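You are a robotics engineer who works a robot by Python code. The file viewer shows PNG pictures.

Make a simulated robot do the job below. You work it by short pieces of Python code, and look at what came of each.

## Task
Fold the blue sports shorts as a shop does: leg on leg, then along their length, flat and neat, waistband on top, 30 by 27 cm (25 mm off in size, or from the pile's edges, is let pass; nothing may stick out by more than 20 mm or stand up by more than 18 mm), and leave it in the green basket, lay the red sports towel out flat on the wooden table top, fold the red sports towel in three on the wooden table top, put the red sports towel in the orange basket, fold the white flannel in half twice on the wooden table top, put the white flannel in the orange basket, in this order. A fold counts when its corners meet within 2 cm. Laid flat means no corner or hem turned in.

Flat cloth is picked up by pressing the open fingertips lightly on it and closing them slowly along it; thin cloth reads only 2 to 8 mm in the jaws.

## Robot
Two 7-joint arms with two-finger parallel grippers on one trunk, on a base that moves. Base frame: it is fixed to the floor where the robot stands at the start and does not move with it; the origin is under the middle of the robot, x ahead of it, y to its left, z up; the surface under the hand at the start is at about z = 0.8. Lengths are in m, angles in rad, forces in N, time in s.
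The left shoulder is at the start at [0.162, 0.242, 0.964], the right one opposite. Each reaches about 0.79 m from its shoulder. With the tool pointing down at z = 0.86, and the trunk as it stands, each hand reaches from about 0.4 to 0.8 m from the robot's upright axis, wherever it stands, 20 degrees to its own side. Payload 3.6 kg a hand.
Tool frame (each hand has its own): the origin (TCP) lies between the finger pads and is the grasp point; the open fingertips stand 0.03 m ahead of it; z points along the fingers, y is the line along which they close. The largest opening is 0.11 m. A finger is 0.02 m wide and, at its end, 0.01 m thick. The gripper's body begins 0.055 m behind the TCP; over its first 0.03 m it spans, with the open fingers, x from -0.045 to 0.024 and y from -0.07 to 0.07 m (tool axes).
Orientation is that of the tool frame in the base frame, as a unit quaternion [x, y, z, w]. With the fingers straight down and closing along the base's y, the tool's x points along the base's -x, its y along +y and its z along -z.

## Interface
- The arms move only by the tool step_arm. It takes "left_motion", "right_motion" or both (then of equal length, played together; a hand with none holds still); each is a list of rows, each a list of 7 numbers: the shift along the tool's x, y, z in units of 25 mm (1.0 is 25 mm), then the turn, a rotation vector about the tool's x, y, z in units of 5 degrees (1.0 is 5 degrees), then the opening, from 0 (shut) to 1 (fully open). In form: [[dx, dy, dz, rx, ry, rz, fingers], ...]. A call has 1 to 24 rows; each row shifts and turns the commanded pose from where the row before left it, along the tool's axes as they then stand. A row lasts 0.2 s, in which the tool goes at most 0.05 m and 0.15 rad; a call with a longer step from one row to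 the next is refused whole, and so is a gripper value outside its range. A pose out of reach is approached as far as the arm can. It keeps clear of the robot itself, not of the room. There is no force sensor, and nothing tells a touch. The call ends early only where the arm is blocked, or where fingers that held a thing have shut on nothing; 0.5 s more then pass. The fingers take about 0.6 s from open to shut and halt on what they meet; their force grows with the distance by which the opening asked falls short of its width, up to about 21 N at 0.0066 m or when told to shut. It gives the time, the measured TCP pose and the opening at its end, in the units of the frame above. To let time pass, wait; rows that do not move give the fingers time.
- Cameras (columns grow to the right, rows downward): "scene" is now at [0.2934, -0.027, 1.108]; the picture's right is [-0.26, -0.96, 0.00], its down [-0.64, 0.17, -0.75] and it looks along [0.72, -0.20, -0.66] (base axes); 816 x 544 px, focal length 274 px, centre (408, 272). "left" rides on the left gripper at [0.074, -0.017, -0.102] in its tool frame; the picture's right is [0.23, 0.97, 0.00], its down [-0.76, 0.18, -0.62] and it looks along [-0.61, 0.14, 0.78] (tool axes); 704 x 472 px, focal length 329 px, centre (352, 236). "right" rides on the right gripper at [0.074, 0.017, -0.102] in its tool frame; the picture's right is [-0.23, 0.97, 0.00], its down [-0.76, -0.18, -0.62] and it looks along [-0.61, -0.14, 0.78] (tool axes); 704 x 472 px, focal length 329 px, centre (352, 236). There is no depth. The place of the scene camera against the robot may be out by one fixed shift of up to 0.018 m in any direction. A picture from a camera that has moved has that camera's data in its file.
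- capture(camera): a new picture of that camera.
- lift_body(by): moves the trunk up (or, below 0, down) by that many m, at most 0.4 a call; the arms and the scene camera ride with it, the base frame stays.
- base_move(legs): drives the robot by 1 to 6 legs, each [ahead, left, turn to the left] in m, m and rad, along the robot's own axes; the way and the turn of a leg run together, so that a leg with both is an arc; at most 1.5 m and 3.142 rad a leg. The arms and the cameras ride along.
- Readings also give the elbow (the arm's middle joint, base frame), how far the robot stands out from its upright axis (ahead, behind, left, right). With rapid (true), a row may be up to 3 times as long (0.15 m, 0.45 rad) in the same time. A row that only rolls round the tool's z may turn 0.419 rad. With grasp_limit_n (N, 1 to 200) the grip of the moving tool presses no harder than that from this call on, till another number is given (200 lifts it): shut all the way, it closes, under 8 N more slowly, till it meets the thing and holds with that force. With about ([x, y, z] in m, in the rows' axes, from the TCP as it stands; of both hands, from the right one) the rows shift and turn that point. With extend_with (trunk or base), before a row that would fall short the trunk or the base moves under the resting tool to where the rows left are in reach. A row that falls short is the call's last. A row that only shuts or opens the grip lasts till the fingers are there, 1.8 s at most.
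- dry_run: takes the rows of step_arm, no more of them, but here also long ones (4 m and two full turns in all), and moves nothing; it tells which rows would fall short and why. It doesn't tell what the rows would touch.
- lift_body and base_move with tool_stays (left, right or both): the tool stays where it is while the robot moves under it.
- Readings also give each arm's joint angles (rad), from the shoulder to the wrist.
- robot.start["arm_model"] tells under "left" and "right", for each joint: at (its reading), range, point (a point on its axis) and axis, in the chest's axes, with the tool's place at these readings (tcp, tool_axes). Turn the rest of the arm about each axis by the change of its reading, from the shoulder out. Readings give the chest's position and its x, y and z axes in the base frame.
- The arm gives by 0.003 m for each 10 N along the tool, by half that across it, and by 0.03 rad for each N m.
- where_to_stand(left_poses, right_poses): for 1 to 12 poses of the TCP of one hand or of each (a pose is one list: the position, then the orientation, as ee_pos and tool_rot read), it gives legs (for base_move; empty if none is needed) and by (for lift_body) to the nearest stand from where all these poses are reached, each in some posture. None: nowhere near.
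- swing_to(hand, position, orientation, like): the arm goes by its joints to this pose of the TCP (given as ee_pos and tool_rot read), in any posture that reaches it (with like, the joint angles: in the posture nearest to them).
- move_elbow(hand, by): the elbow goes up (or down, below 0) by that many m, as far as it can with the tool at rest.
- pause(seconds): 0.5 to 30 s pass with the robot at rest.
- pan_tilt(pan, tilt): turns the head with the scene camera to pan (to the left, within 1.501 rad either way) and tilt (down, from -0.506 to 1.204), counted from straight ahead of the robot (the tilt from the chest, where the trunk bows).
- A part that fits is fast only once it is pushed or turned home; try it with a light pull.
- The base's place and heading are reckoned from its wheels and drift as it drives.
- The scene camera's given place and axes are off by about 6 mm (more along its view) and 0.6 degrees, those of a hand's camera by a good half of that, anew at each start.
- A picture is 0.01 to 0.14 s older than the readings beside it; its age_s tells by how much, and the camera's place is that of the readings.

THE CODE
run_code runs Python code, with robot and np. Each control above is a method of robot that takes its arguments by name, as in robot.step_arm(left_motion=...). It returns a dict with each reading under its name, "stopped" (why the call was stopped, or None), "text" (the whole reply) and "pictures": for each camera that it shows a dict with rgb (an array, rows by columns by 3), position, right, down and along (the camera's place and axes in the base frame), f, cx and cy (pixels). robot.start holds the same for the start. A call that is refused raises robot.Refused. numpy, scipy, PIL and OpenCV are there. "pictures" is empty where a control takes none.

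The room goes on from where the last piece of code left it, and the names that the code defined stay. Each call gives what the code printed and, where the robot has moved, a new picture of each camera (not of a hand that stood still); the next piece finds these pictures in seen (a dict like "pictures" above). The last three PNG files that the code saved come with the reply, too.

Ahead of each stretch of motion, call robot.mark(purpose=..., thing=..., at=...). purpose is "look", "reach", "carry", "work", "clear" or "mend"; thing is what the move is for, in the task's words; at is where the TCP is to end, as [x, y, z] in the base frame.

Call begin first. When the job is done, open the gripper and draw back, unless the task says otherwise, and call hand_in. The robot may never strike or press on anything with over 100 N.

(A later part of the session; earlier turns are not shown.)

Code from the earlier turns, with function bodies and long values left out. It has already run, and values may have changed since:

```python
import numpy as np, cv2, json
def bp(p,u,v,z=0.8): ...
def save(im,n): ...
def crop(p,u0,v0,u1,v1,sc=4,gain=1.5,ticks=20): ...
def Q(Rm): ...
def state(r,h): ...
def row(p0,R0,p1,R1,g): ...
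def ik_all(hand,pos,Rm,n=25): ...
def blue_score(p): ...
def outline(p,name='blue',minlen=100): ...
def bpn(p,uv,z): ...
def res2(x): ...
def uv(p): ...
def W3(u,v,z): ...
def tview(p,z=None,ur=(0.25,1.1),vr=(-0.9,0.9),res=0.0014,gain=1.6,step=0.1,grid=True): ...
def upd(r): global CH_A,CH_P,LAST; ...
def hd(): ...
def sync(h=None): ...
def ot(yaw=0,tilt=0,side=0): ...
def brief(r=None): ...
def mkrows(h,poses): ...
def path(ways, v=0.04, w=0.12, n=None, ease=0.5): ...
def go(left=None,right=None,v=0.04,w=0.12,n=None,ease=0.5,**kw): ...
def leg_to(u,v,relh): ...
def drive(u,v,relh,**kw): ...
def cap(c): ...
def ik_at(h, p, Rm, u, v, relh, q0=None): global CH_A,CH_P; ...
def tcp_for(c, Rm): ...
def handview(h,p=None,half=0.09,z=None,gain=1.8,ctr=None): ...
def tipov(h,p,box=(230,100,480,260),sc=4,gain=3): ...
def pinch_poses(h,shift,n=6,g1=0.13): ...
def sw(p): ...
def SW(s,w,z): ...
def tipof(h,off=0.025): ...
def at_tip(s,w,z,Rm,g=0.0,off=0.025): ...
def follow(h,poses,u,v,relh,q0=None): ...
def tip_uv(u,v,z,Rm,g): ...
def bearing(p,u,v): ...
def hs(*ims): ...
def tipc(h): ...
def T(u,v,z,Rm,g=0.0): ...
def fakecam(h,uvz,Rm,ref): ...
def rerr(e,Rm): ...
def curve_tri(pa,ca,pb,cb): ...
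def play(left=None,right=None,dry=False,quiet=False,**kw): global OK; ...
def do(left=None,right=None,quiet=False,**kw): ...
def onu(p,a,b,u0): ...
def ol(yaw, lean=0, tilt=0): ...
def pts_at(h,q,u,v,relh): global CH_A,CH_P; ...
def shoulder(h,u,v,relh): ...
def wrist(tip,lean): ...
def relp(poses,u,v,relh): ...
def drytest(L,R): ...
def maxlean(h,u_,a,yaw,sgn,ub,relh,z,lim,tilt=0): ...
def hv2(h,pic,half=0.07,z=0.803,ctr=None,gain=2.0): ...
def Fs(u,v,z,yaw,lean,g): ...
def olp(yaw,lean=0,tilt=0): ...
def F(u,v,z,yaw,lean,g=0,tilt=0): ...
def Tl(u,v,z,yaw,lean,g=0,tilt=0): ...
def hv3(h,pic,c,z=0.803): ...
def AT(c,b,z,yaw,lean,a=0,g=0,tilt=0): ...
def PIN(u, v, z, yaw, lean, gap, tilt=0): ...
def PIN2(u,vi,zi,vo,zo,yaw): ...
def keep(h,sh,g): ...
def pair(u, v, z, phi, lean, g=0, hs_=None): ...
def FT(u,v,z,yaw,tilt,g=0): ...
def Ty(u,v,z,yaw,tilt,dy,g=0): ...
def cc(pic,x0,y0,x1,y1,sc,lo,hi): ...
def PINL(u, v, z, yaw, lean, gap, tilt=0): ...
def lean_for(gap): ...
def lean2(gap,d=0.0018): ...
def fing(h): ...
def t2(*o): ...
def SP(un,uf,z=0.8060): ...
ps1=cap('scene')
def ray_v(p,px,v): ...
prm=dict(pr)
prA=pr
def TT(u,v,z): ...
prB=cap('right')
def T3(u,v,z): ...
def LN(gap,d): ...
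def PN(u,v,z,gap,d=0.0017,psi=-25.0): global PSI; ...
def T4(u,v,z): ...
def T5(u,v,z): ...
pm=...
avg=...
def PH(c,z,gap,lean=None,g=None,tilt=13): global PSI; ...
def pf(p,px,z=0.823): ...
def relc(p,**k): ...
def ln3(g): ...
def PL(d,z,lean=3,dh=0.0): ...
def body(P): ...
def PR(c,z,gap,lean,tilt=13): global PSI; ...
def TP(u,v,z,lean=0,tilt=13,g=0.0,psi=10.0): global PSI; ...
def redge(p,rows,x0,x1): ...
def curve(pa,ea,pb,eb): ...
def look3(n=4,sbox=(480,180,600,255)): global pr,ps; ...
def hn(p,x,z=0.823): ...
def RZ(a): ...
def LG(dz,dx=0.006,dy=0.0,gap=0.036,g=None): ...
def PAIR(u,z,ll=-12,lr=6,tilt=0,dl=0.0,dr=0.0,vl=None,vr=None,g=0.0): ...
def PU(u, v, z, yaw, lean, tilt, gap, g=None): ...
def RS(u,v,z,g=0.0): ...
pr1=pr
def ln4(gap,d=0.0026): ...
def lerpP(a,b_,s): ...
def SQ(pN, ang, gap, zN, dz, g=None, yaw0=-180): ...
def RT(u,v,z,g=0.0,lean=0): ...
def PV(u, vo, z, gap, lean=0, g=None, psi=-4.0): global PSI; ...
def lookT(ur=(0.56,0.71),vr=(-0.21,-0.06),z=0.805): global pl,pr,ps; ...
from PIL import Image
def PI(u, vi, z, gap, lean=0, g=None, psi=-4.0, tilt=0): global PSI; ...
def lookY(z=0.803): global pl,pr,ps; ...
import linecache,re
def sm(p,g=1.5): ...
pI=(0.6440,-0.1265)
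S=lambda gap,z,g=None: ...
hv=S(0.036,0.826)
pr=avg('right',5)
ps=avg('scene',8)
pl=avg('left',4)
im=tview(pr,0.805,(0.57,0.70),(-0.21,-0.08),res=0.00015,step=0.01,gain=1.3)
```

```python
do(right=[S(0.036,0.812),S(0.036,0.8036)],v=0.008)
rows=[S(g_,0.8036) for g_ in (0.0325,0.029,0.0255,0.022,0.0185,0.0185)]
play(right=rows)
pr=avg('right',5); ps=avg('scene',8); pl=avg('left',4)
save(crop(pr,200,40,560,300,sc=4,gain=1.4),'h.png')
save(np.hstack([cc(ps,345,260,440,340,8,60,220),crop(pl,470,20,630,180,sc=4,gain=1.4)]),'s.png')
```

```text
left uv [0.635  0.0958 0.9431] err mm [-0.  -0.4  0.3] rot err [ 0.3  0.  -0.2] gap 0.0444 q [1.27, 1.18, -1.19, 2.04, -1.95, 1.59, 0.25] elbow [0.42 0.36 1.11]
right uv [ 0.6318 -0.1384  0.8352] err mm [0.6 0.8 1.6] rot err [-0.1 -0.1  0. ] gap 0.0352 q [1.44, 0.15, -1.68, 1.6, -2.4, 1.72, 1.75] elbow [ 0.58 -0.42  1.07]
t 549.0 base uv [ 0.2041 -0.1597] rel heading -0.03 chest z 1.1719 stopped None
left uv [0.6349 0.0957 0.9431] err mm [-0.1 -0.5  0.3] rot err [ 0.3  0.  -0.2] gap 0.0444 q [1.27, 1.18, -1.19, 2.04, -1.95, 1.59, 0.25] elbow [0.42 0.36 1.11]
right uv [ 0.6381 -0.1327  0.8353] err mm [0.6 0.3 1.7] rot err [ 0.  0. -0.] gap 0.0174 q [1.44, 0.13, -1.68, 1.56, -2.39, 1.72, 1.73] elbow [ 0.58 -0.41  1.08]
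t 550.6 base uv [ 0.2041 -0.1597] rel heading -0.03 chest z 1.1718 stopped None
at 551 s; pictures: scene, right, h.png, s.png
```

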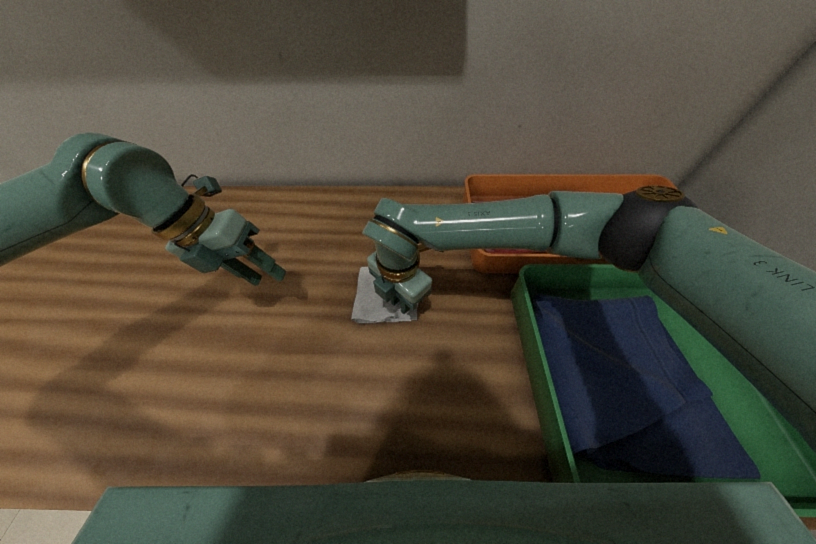

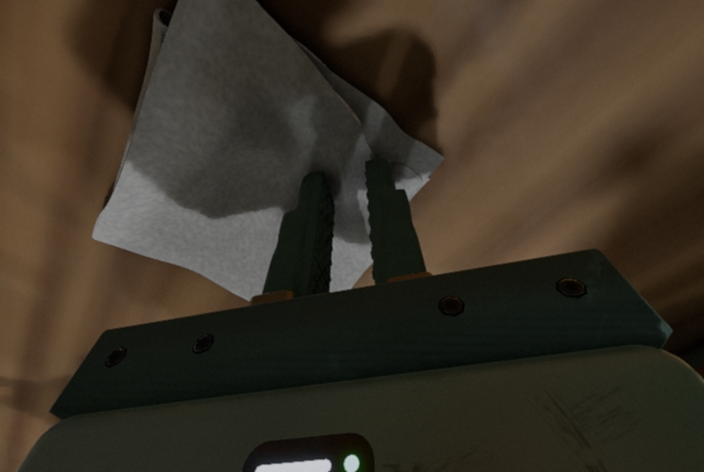

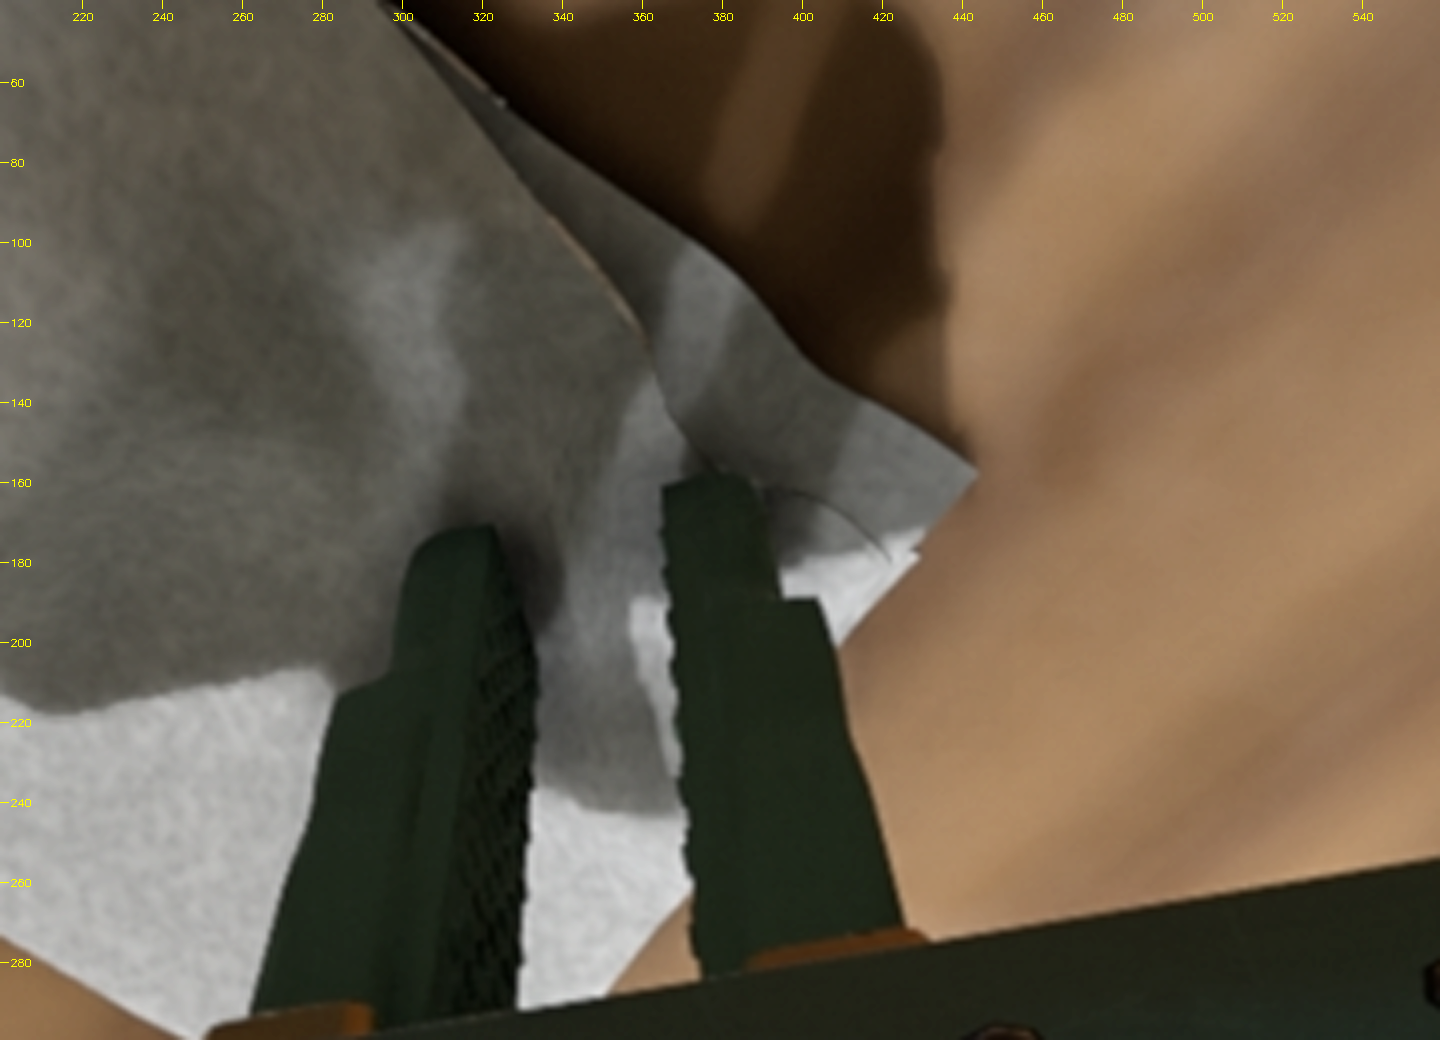

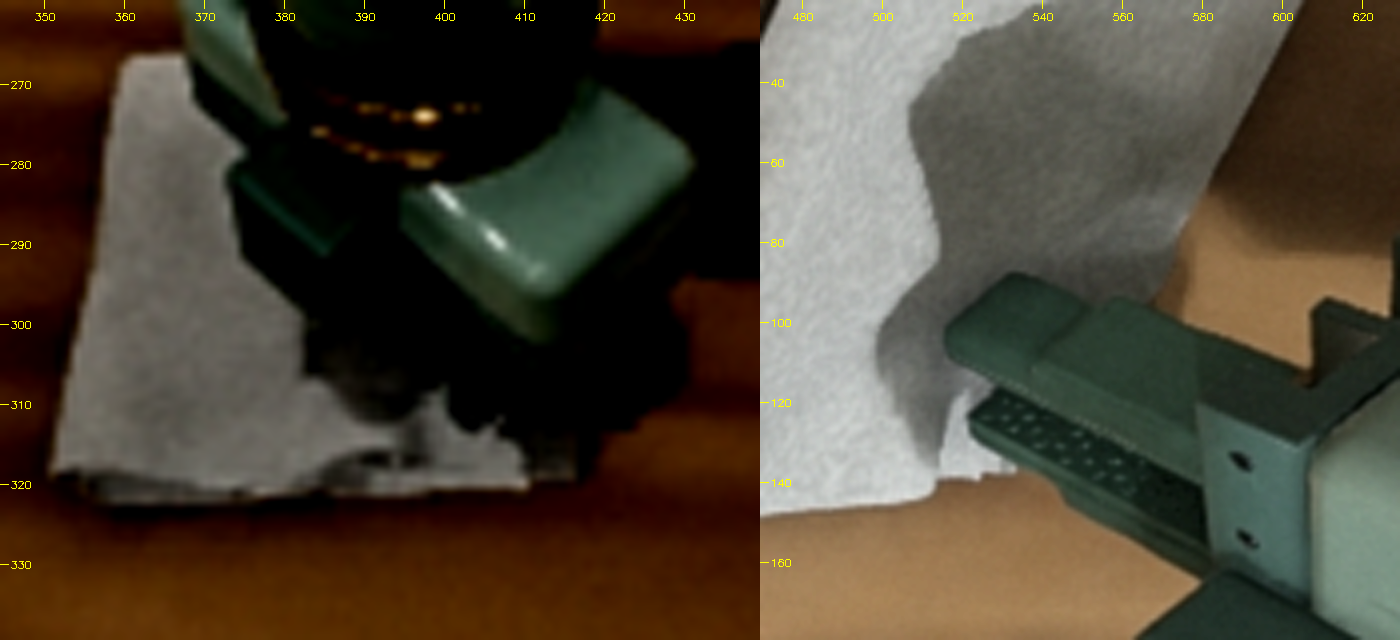

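```python
ps=avg('scene',14)
save(cc(ps,365,298,425,330,22,0,200),'s.png')
save(tview(pr,0.805,(0.58,0.75),(-0.21,-0.03),res=0.00018,step=0.01,gain=1.6),'t.png')
save(cc(pl,480,90,560,160,12,40,230),'l.png')
```

```text
at 551 s; pictures: s.png, t.png, l.png
```

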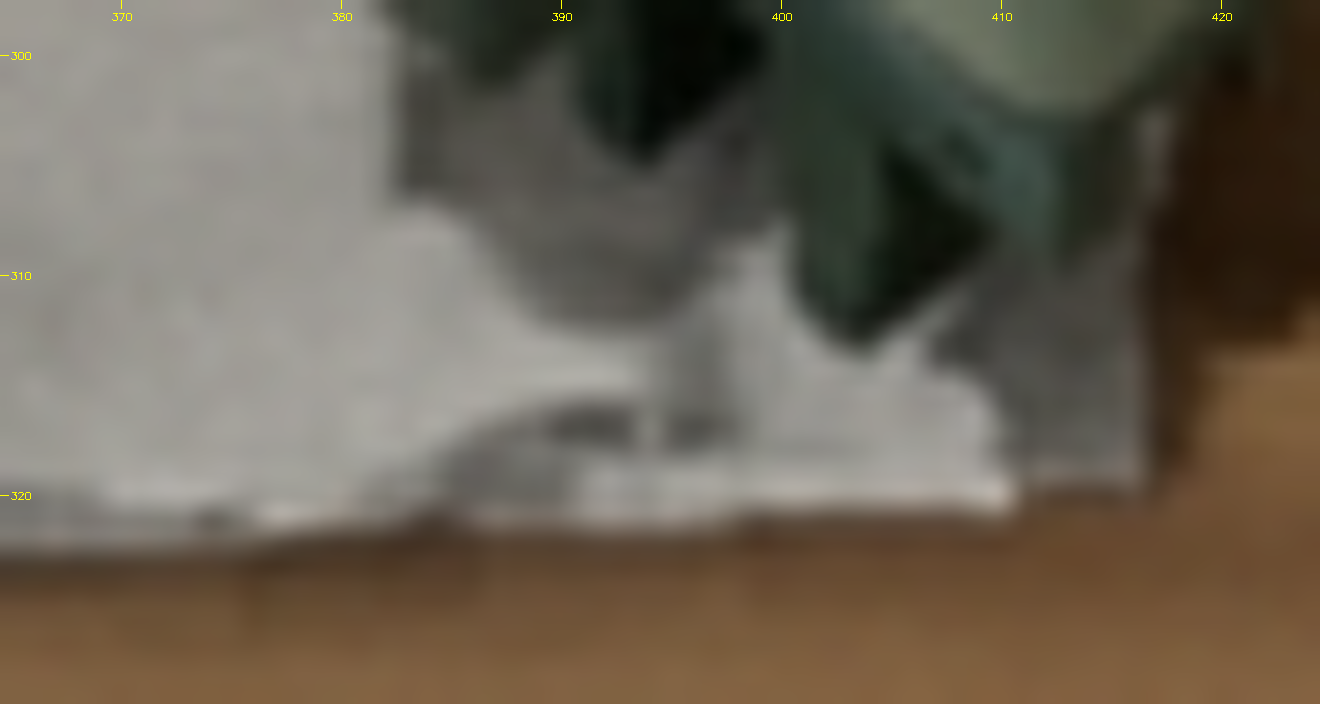

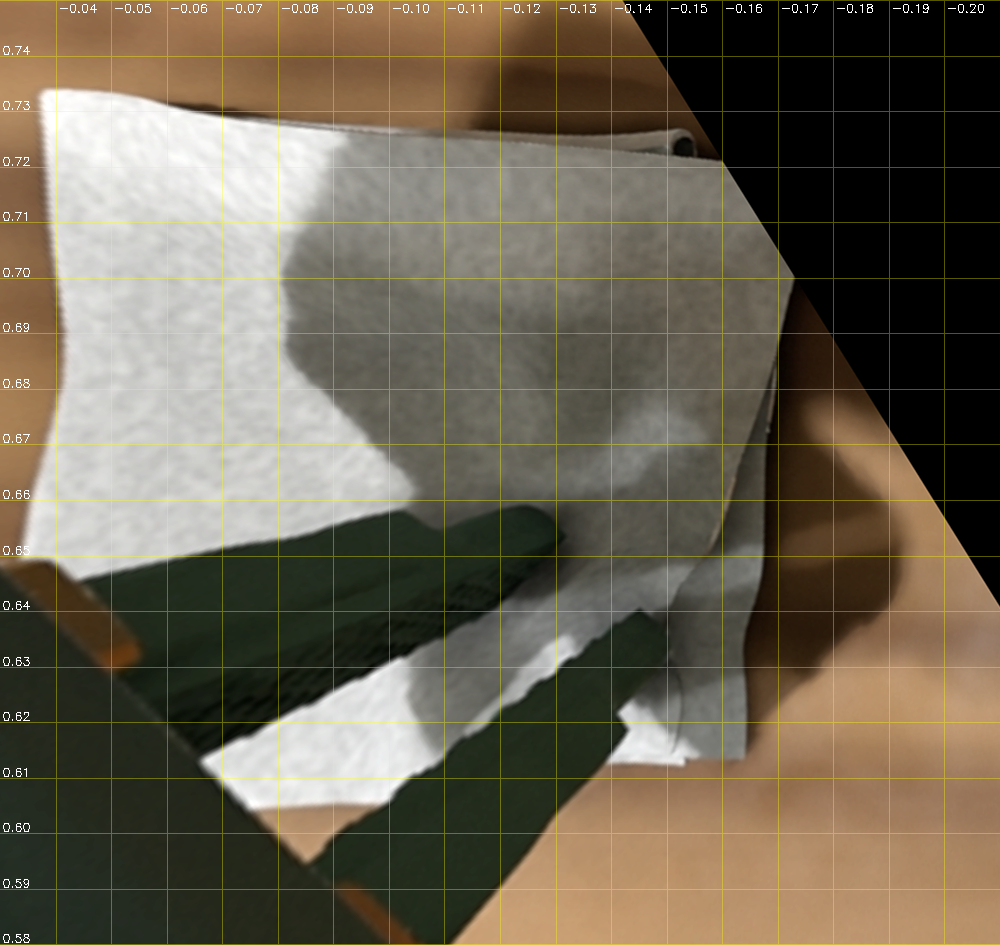

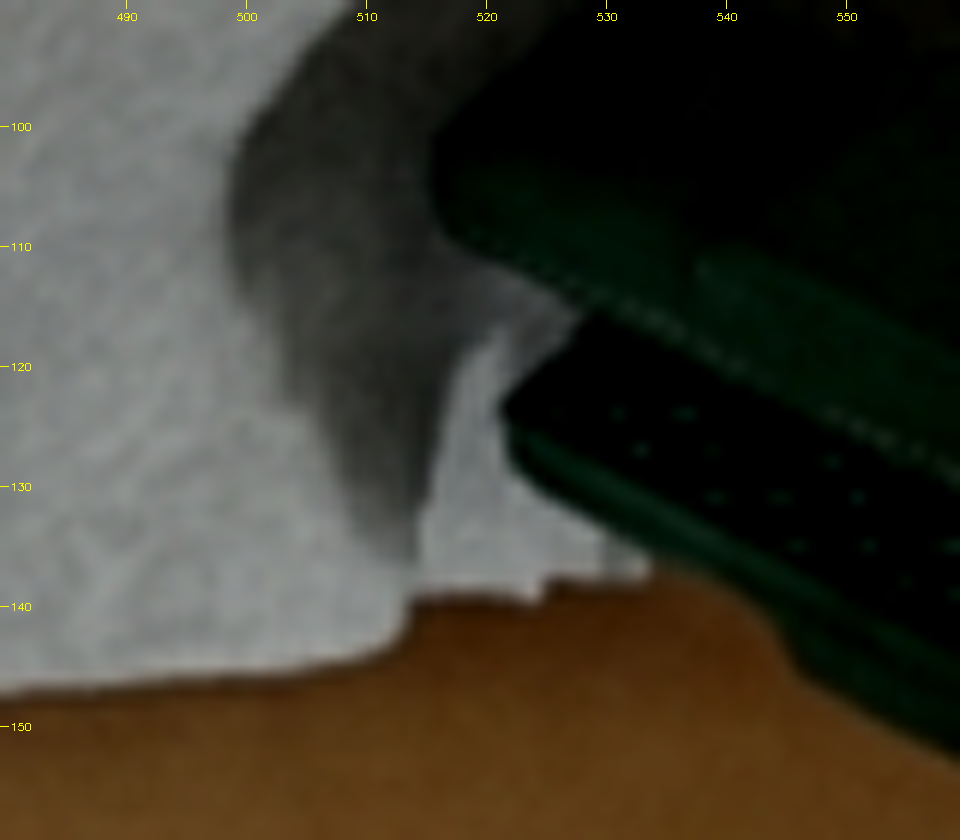

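```python
S2=lambda gap,z,g=None: SQ(pI,225,gap,z,0.0002,g)
play(right=[S2(0.0185,0.8030),S2(0.015,0.8030),S2(0.012,0.8030,0.0),S2(0.010,0.8032,0.0),S2(0.010,0.8034,0.0)])
pq=avg('right',3)
up=SQ((pI[0]+0.004,pI[1]+0.004),225,0.010,0.836,0,0.0)
robot.mark(purpose='carry',thing='white flannel',at=[float(x) for x in Tl(0.815,-0.47,0.828,-225,0)[0]])
do(right=[up],v=0.008)
pr=avg('right',5); ps=avg('scene',10); pl=avg('left',4)
save(np.hstack([crop(pq,260,80,480,280,sc=3,gain=1.5),crop(pr,260,80,480,280,sc=3,gain=1.5)]),'h.png')
save(cc(ps,345,270,435,335,14,0,200),'s.png')
save(crop(pl,420,0,640,180,sc=5,gain=1.3),'l.png')
```

```text
left uv [0.635  0.0958 0.943 ] err mm [-0.  -0.4  0.2] rot err [ 0.3  0.  -0.2] gap 0.0444 q [1.27, 1.18, -1.19, 2.04, -1.95, 1.59, 0.25] elbow [0.42 0.36 1.11]
right uv [ 0.6415 -0.1296  0.8352] err mm [0.8 0.2 1.7] rot err [ 0.  -0.3  0.1] gap 0.0 q [1.44, 0.11, -1.68, 1.53, -2.38, 1.72, 1.72] elbow [ 0.58 -0.41  1.08]
t 551.7 base uv [ 0.2041 -0.1597] rel heading -0.03 chest z 1.1718 stopped None
left uv [0.6351 0.0959 0.943 ] err mm [ 0.1 -0.4  0.2] rot err [ 0.3  0.  -0.2] gap 0.0444 q [1.27, 1.18, -1.19, 2.04, -1.95, 1.59, 0.25] elbow [0.42 0.36 1.11]
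right uv [ 0.6458 -0.1259  0.8663] err mm [1.4 0.1 0.3] rot err [ 0.3 -0.  -0.1] gap 0.0 q [1.5, 0.11, -1.65, 1.56, -2.35, 1.76, 1.7] elbow [ 0.59 -0.41  1.09]
t 553.2 base uv [ 0.2041 -0.1597] rel heading -0.03 chest z 1.1718 stopped None
at 553 s; pictures: scene, right, h.png, s.png, l.png
```

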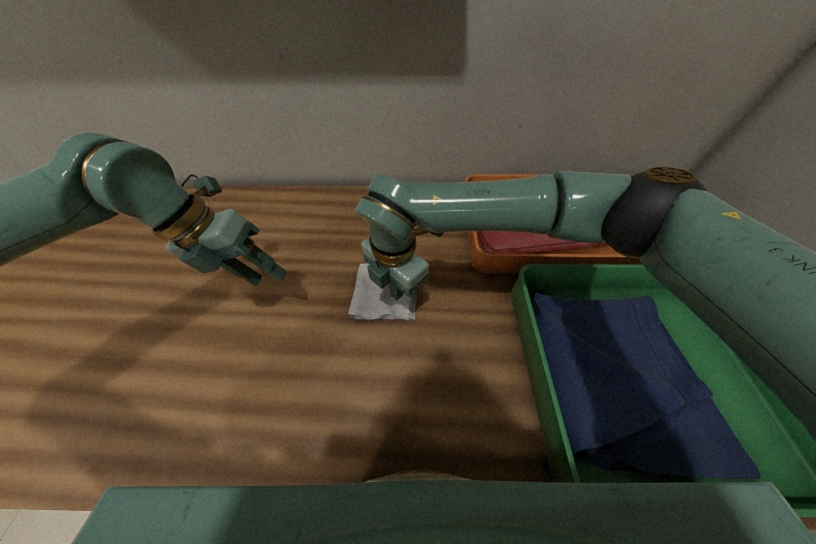

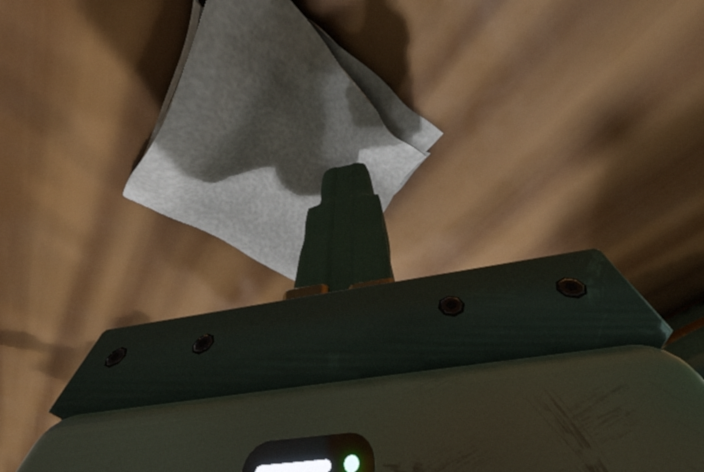

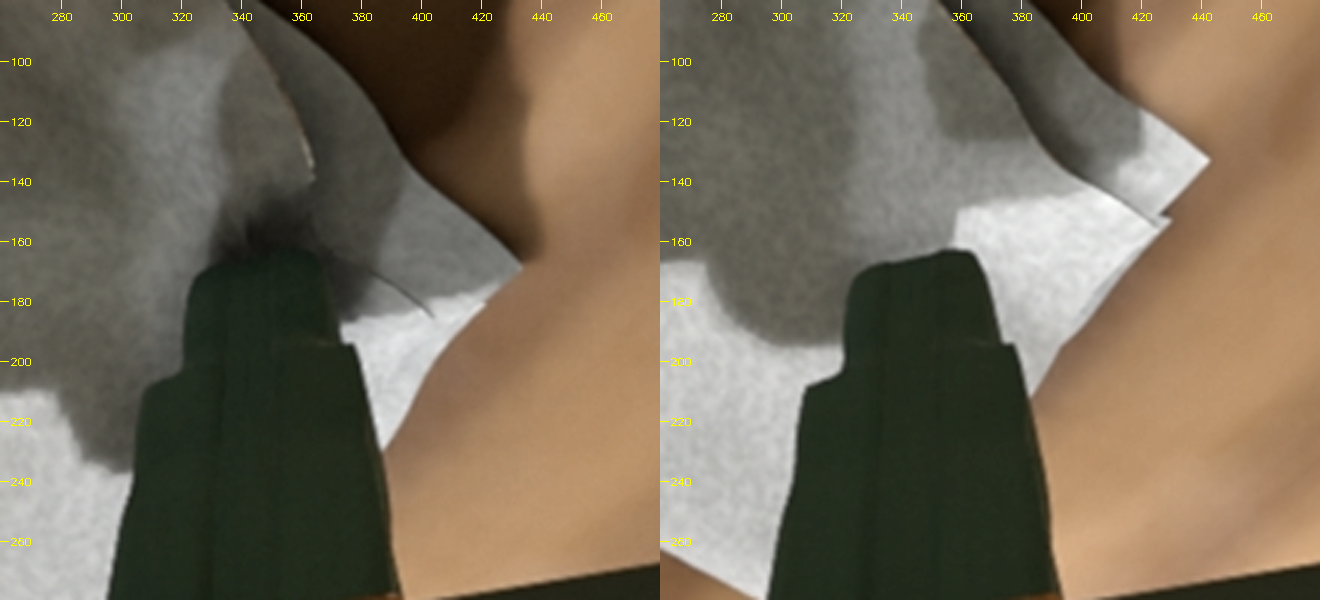

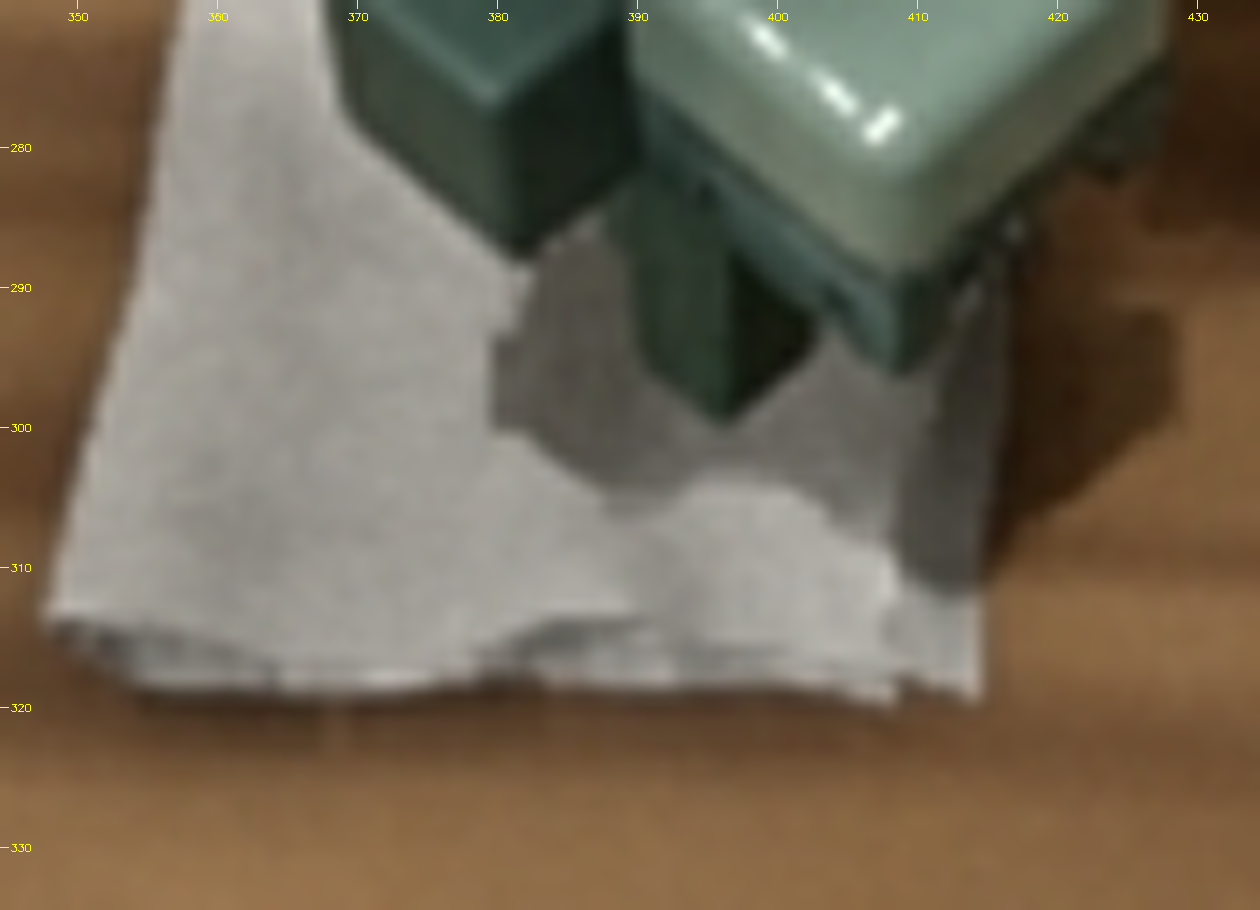

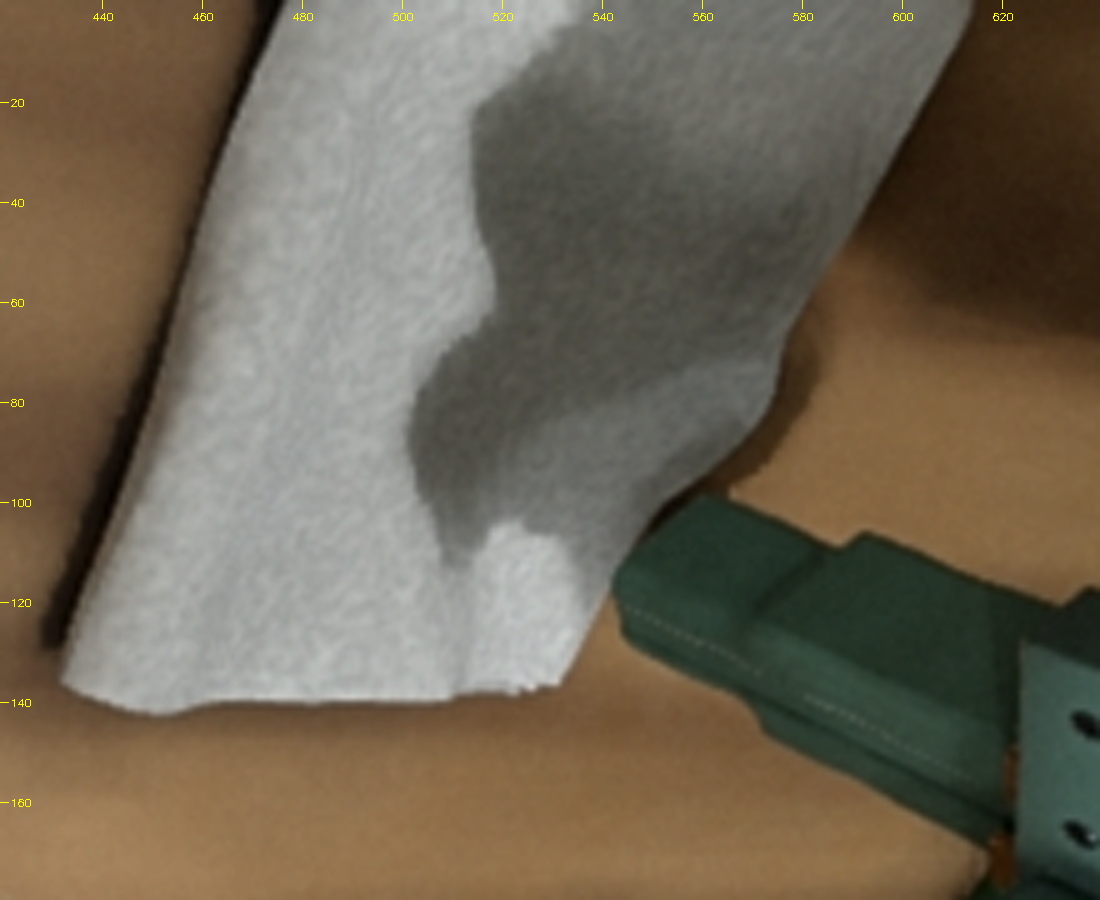

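```python
for n,x,y in (('third',442.5,133),('second',429.5,153),('top',425,155)): print(n,uv(bp(pr,x,y,0.803)).round(4))
pI=(0.6708,-0.0992)
S=lambda gap,z,g=None,dz=0.0004: SQ(pI,225,gap,z,dz*gap/0.052,g)
robot.mark(purpose='reach',thing='white flannel',at=[float(x) for x in S(0.052,0.8022)[0]])
do(right=[S(0.052,0.824),S(0.052,0.811),S(0.052,0.8020)],v=0.008)
pq=avg('right',3); sq=avg('scene',5)
play(right=[S(g_,0.8020) for g_ in (0.0485,0.045,0.0415,0.038,0.0345,0.0345)])
pr=avg('right',5); ps=avg('scene',10); pl=avg('left',4)
save(np.hstack([crop(pq,240,60,500,280,sc=3,gain=1.5),crop(pr,240,60,500,280,sc=3,gain=1.5)]),'h.png')
save(np.hstack([cc(sq,340,255,425,330,9,0,200),cc(ps,340,255,425,330,9,0,200)]),'s.png')
save(crop(pl,420,0,640,180,sc=5,gain=1.3),'l.png')
```

```text
third [ 0.6144 -0.1582  0.803 ]
second [ 0.6129 -0.1465  0.803 ]
top [ 0.6141 -0.1444  0.803 ]
left uv [0.6347 0.0957 0.9433] err mm [-0.3 -0.5  0.5] rot err [ 0.2 -0.1 -0.1] gap 0.0444 q [1.27, 1.18, -1.19, 2.04, -1.95, 1.59, 0.25] elbow [0.42 0.36 1.12]
right uv [ 0.6531 -0.1167  0.8347] err mm [0.5 0.8 2.5] rot err [-0.1  0.1 -0.1] gap 0.052 q [1.44, 0.06, -1.68, 1.44, -2.36, 1.71, 1.68] elbow [ 0.58 -0.39  1.08]
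t 554.7 base uv [ 0.2041 -0.1597] rel heading -0.03 chest z 1.1719 stopped None
left uv [0.6346 0.0957 0.9433] err mm [-0.4 -0.5  0.5] rot err [ 0.2 -0.1 -0.1] gap 0.0444 q [1.27, 1.18, -1.19, 2.04, -1.95, 1.59, 0.25] elbow [0.42 0.36 1.11]
right uv [ 0.6584 -0.1115  0.8345] err mm [-0.3 -0.2  2.4] rot err [-0.2 -0.1 -0.3] gap 0.0338 q [1.44, 0.04, -1.67, 1.4, -2.36, 1.71, 1.66] elbow [ 0.58 -0.38  1.08]
t 555.9 base uv [ 0.2041 -0.1597] rel heading -0.03 chest z 1.1718 stopped None
at 556 s; pictures: scene, right, h.png, s.png, l.png
```

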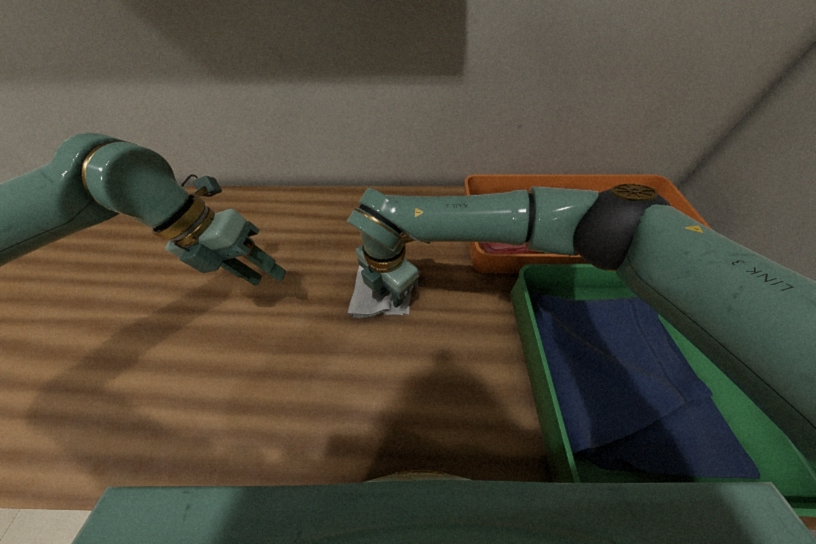

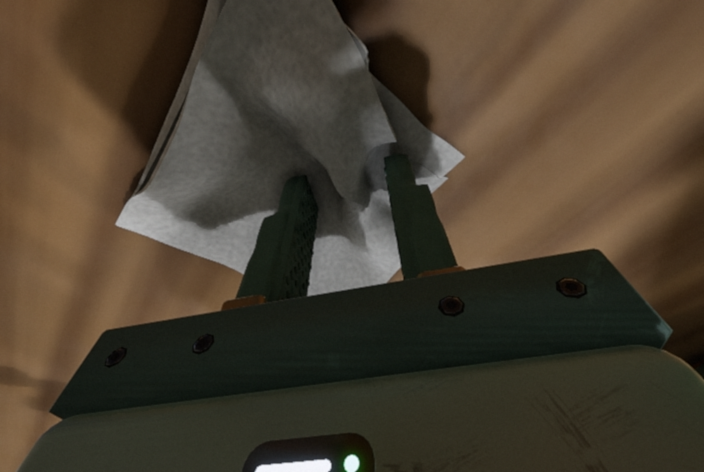

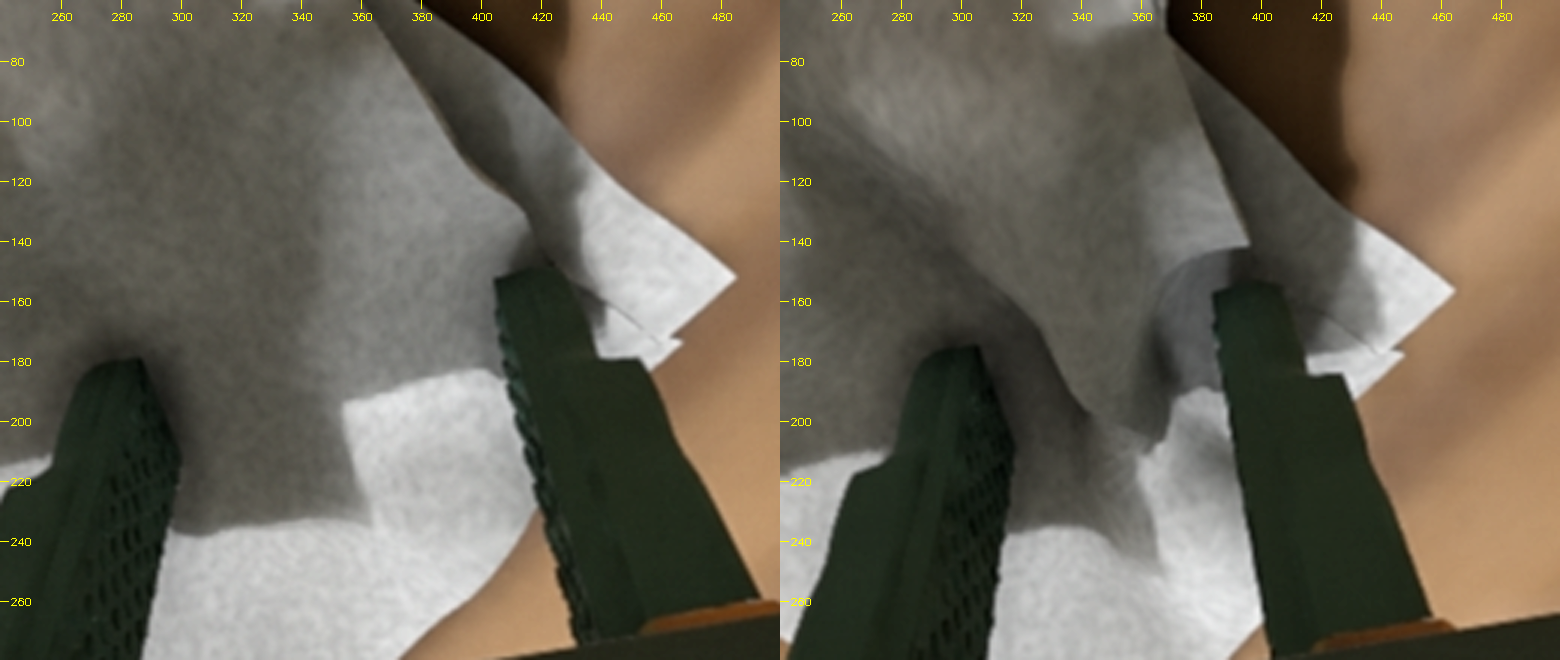

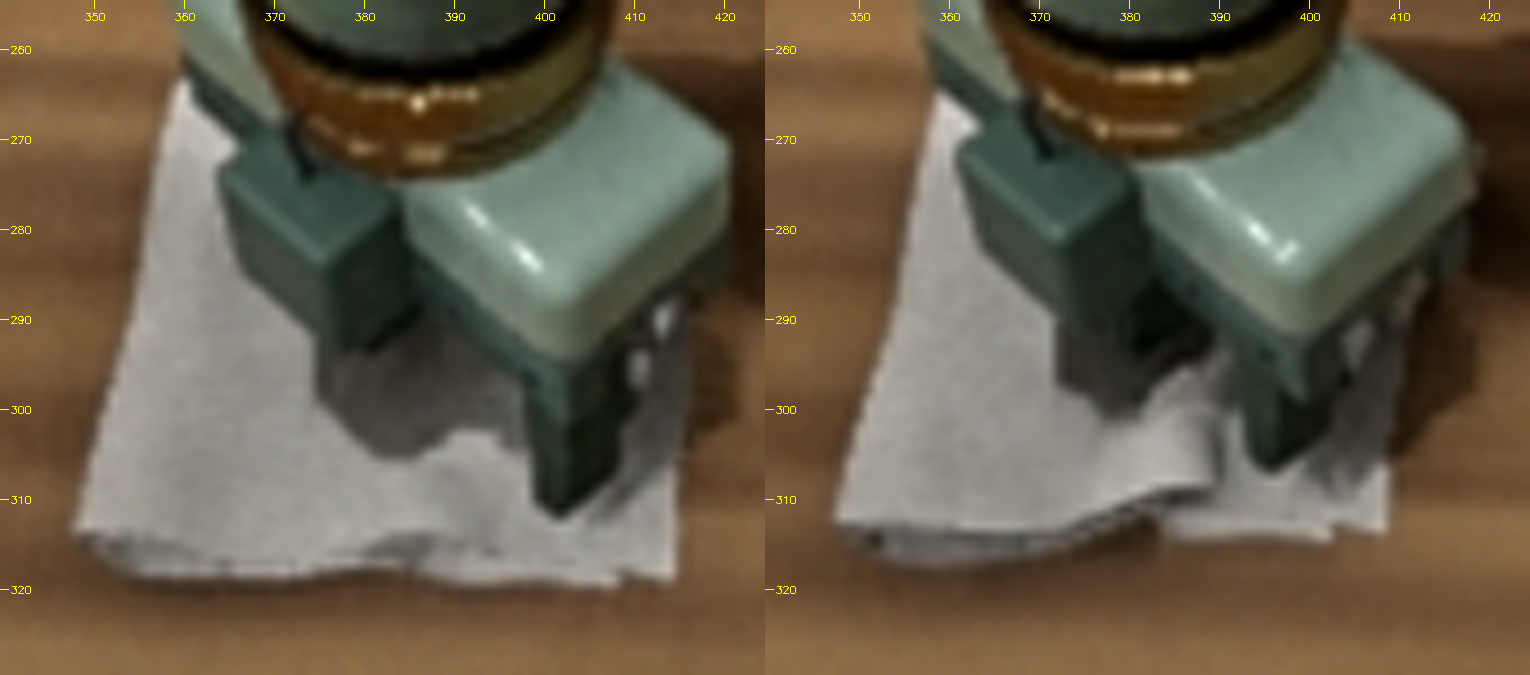

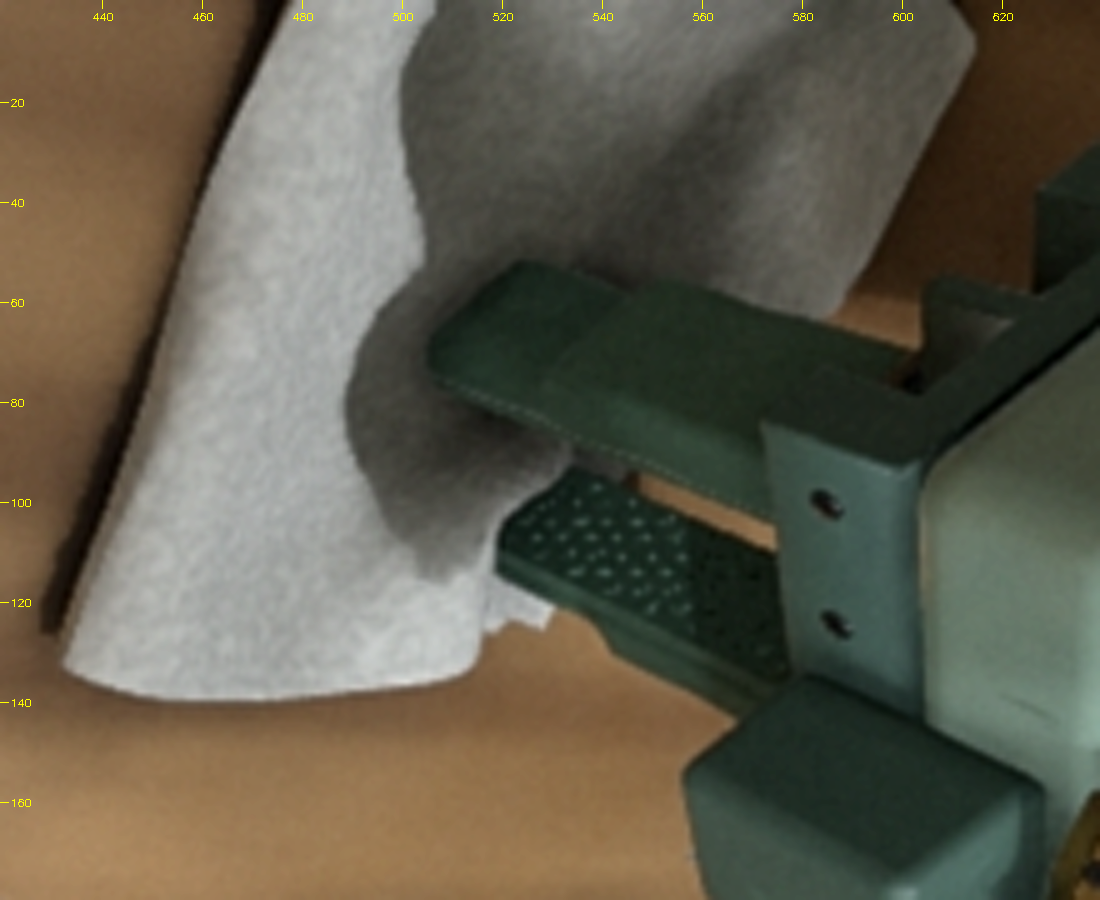

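```python
play(right=[S(g_,0.8022) for g_ in (0.031,0.0275,0.024,0.0205,0.017)]+[S(0.014,0.8026,0.09),S(0.011,0.8032,0.0),S(0.010,0.8040,0.0),S(0.010,0.8040,0.0)])
pq=avg('right',3)
up=SQ((pI[0]+0.003,pI[1]+0.003),225,0.010,0.836,0,0.0)
robot.mark(purpose='carry',thing='white flannel',at=[float(x) for x in Tl(0.825,-0.46,0.828,-225,0)[0]])
do(right=[up],v=0.008)
pr=avg('right',5); ps=avg('scene',10); pl=avg('left',4)
save(np.hstack([crop(pq,220,20,500,280,sc=3,gain=1.5),crop(pr,220,20,500,280,sc=3,gain=1.5)]),'h.png')
save(cc(ps,335,255,425,330,14,0,200),'s.png')
save(crop(pl,420,0,640,180,sc=5,gain=1.3),'l.png')
```

```text
left uv [0.635  0.0958 0.9431] err mm [-0.  -0.4  0.3] rot err [ 0.3  0.  -0.2] gap 0.0444 q [1.27, 1.18, -1.19, 2.04, -1.95, 1.59, 0.25] elbow [0.42 0.36 1.11]
right uv [ 0.6677 -0.1024  0.8353] err mm [0.4 0.2 1.3] rot err [ 0.1 -0.1  0.1] gap 0.0038 q [1.45, 0.0, -1.67, 1.33, -2.34, 1.7, 1.63] elbow [ 0.58 -0.37  1.08]
t 557.8 base uv [ 0.2041 -0.1597] rel heading -0.03 chest z 1.1717 stopped None
left uv [0.6351 0.0958 0.9431] err mm [ 0.1 -0.5  0.3] rot err [ 0.3  0.  -0.2] gap 0.0444 q [1.27, 1.18, -1.19, 2.04, -1.95, 1.59, 0.25] elbow [0.42 0.36 1.11]
right uv [ 0.6703 -0.0996  0.8665] err mm [0.1 0.1 0.5] rot err [-0.1  0.1  0.1] gap 0.0036 q [1.51, 0.0, -1.64, 1.36, -2.31, 1.75, 1.62] elbow [ 0.59 -0.37  1.1 ]
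t 559.2 base uv [ 0.2041 -0.1597] rel heading -0.03 chest z 1.1717 stopped None
at 559 s; pictures: scene, right, h.png, s.png, l.png
```

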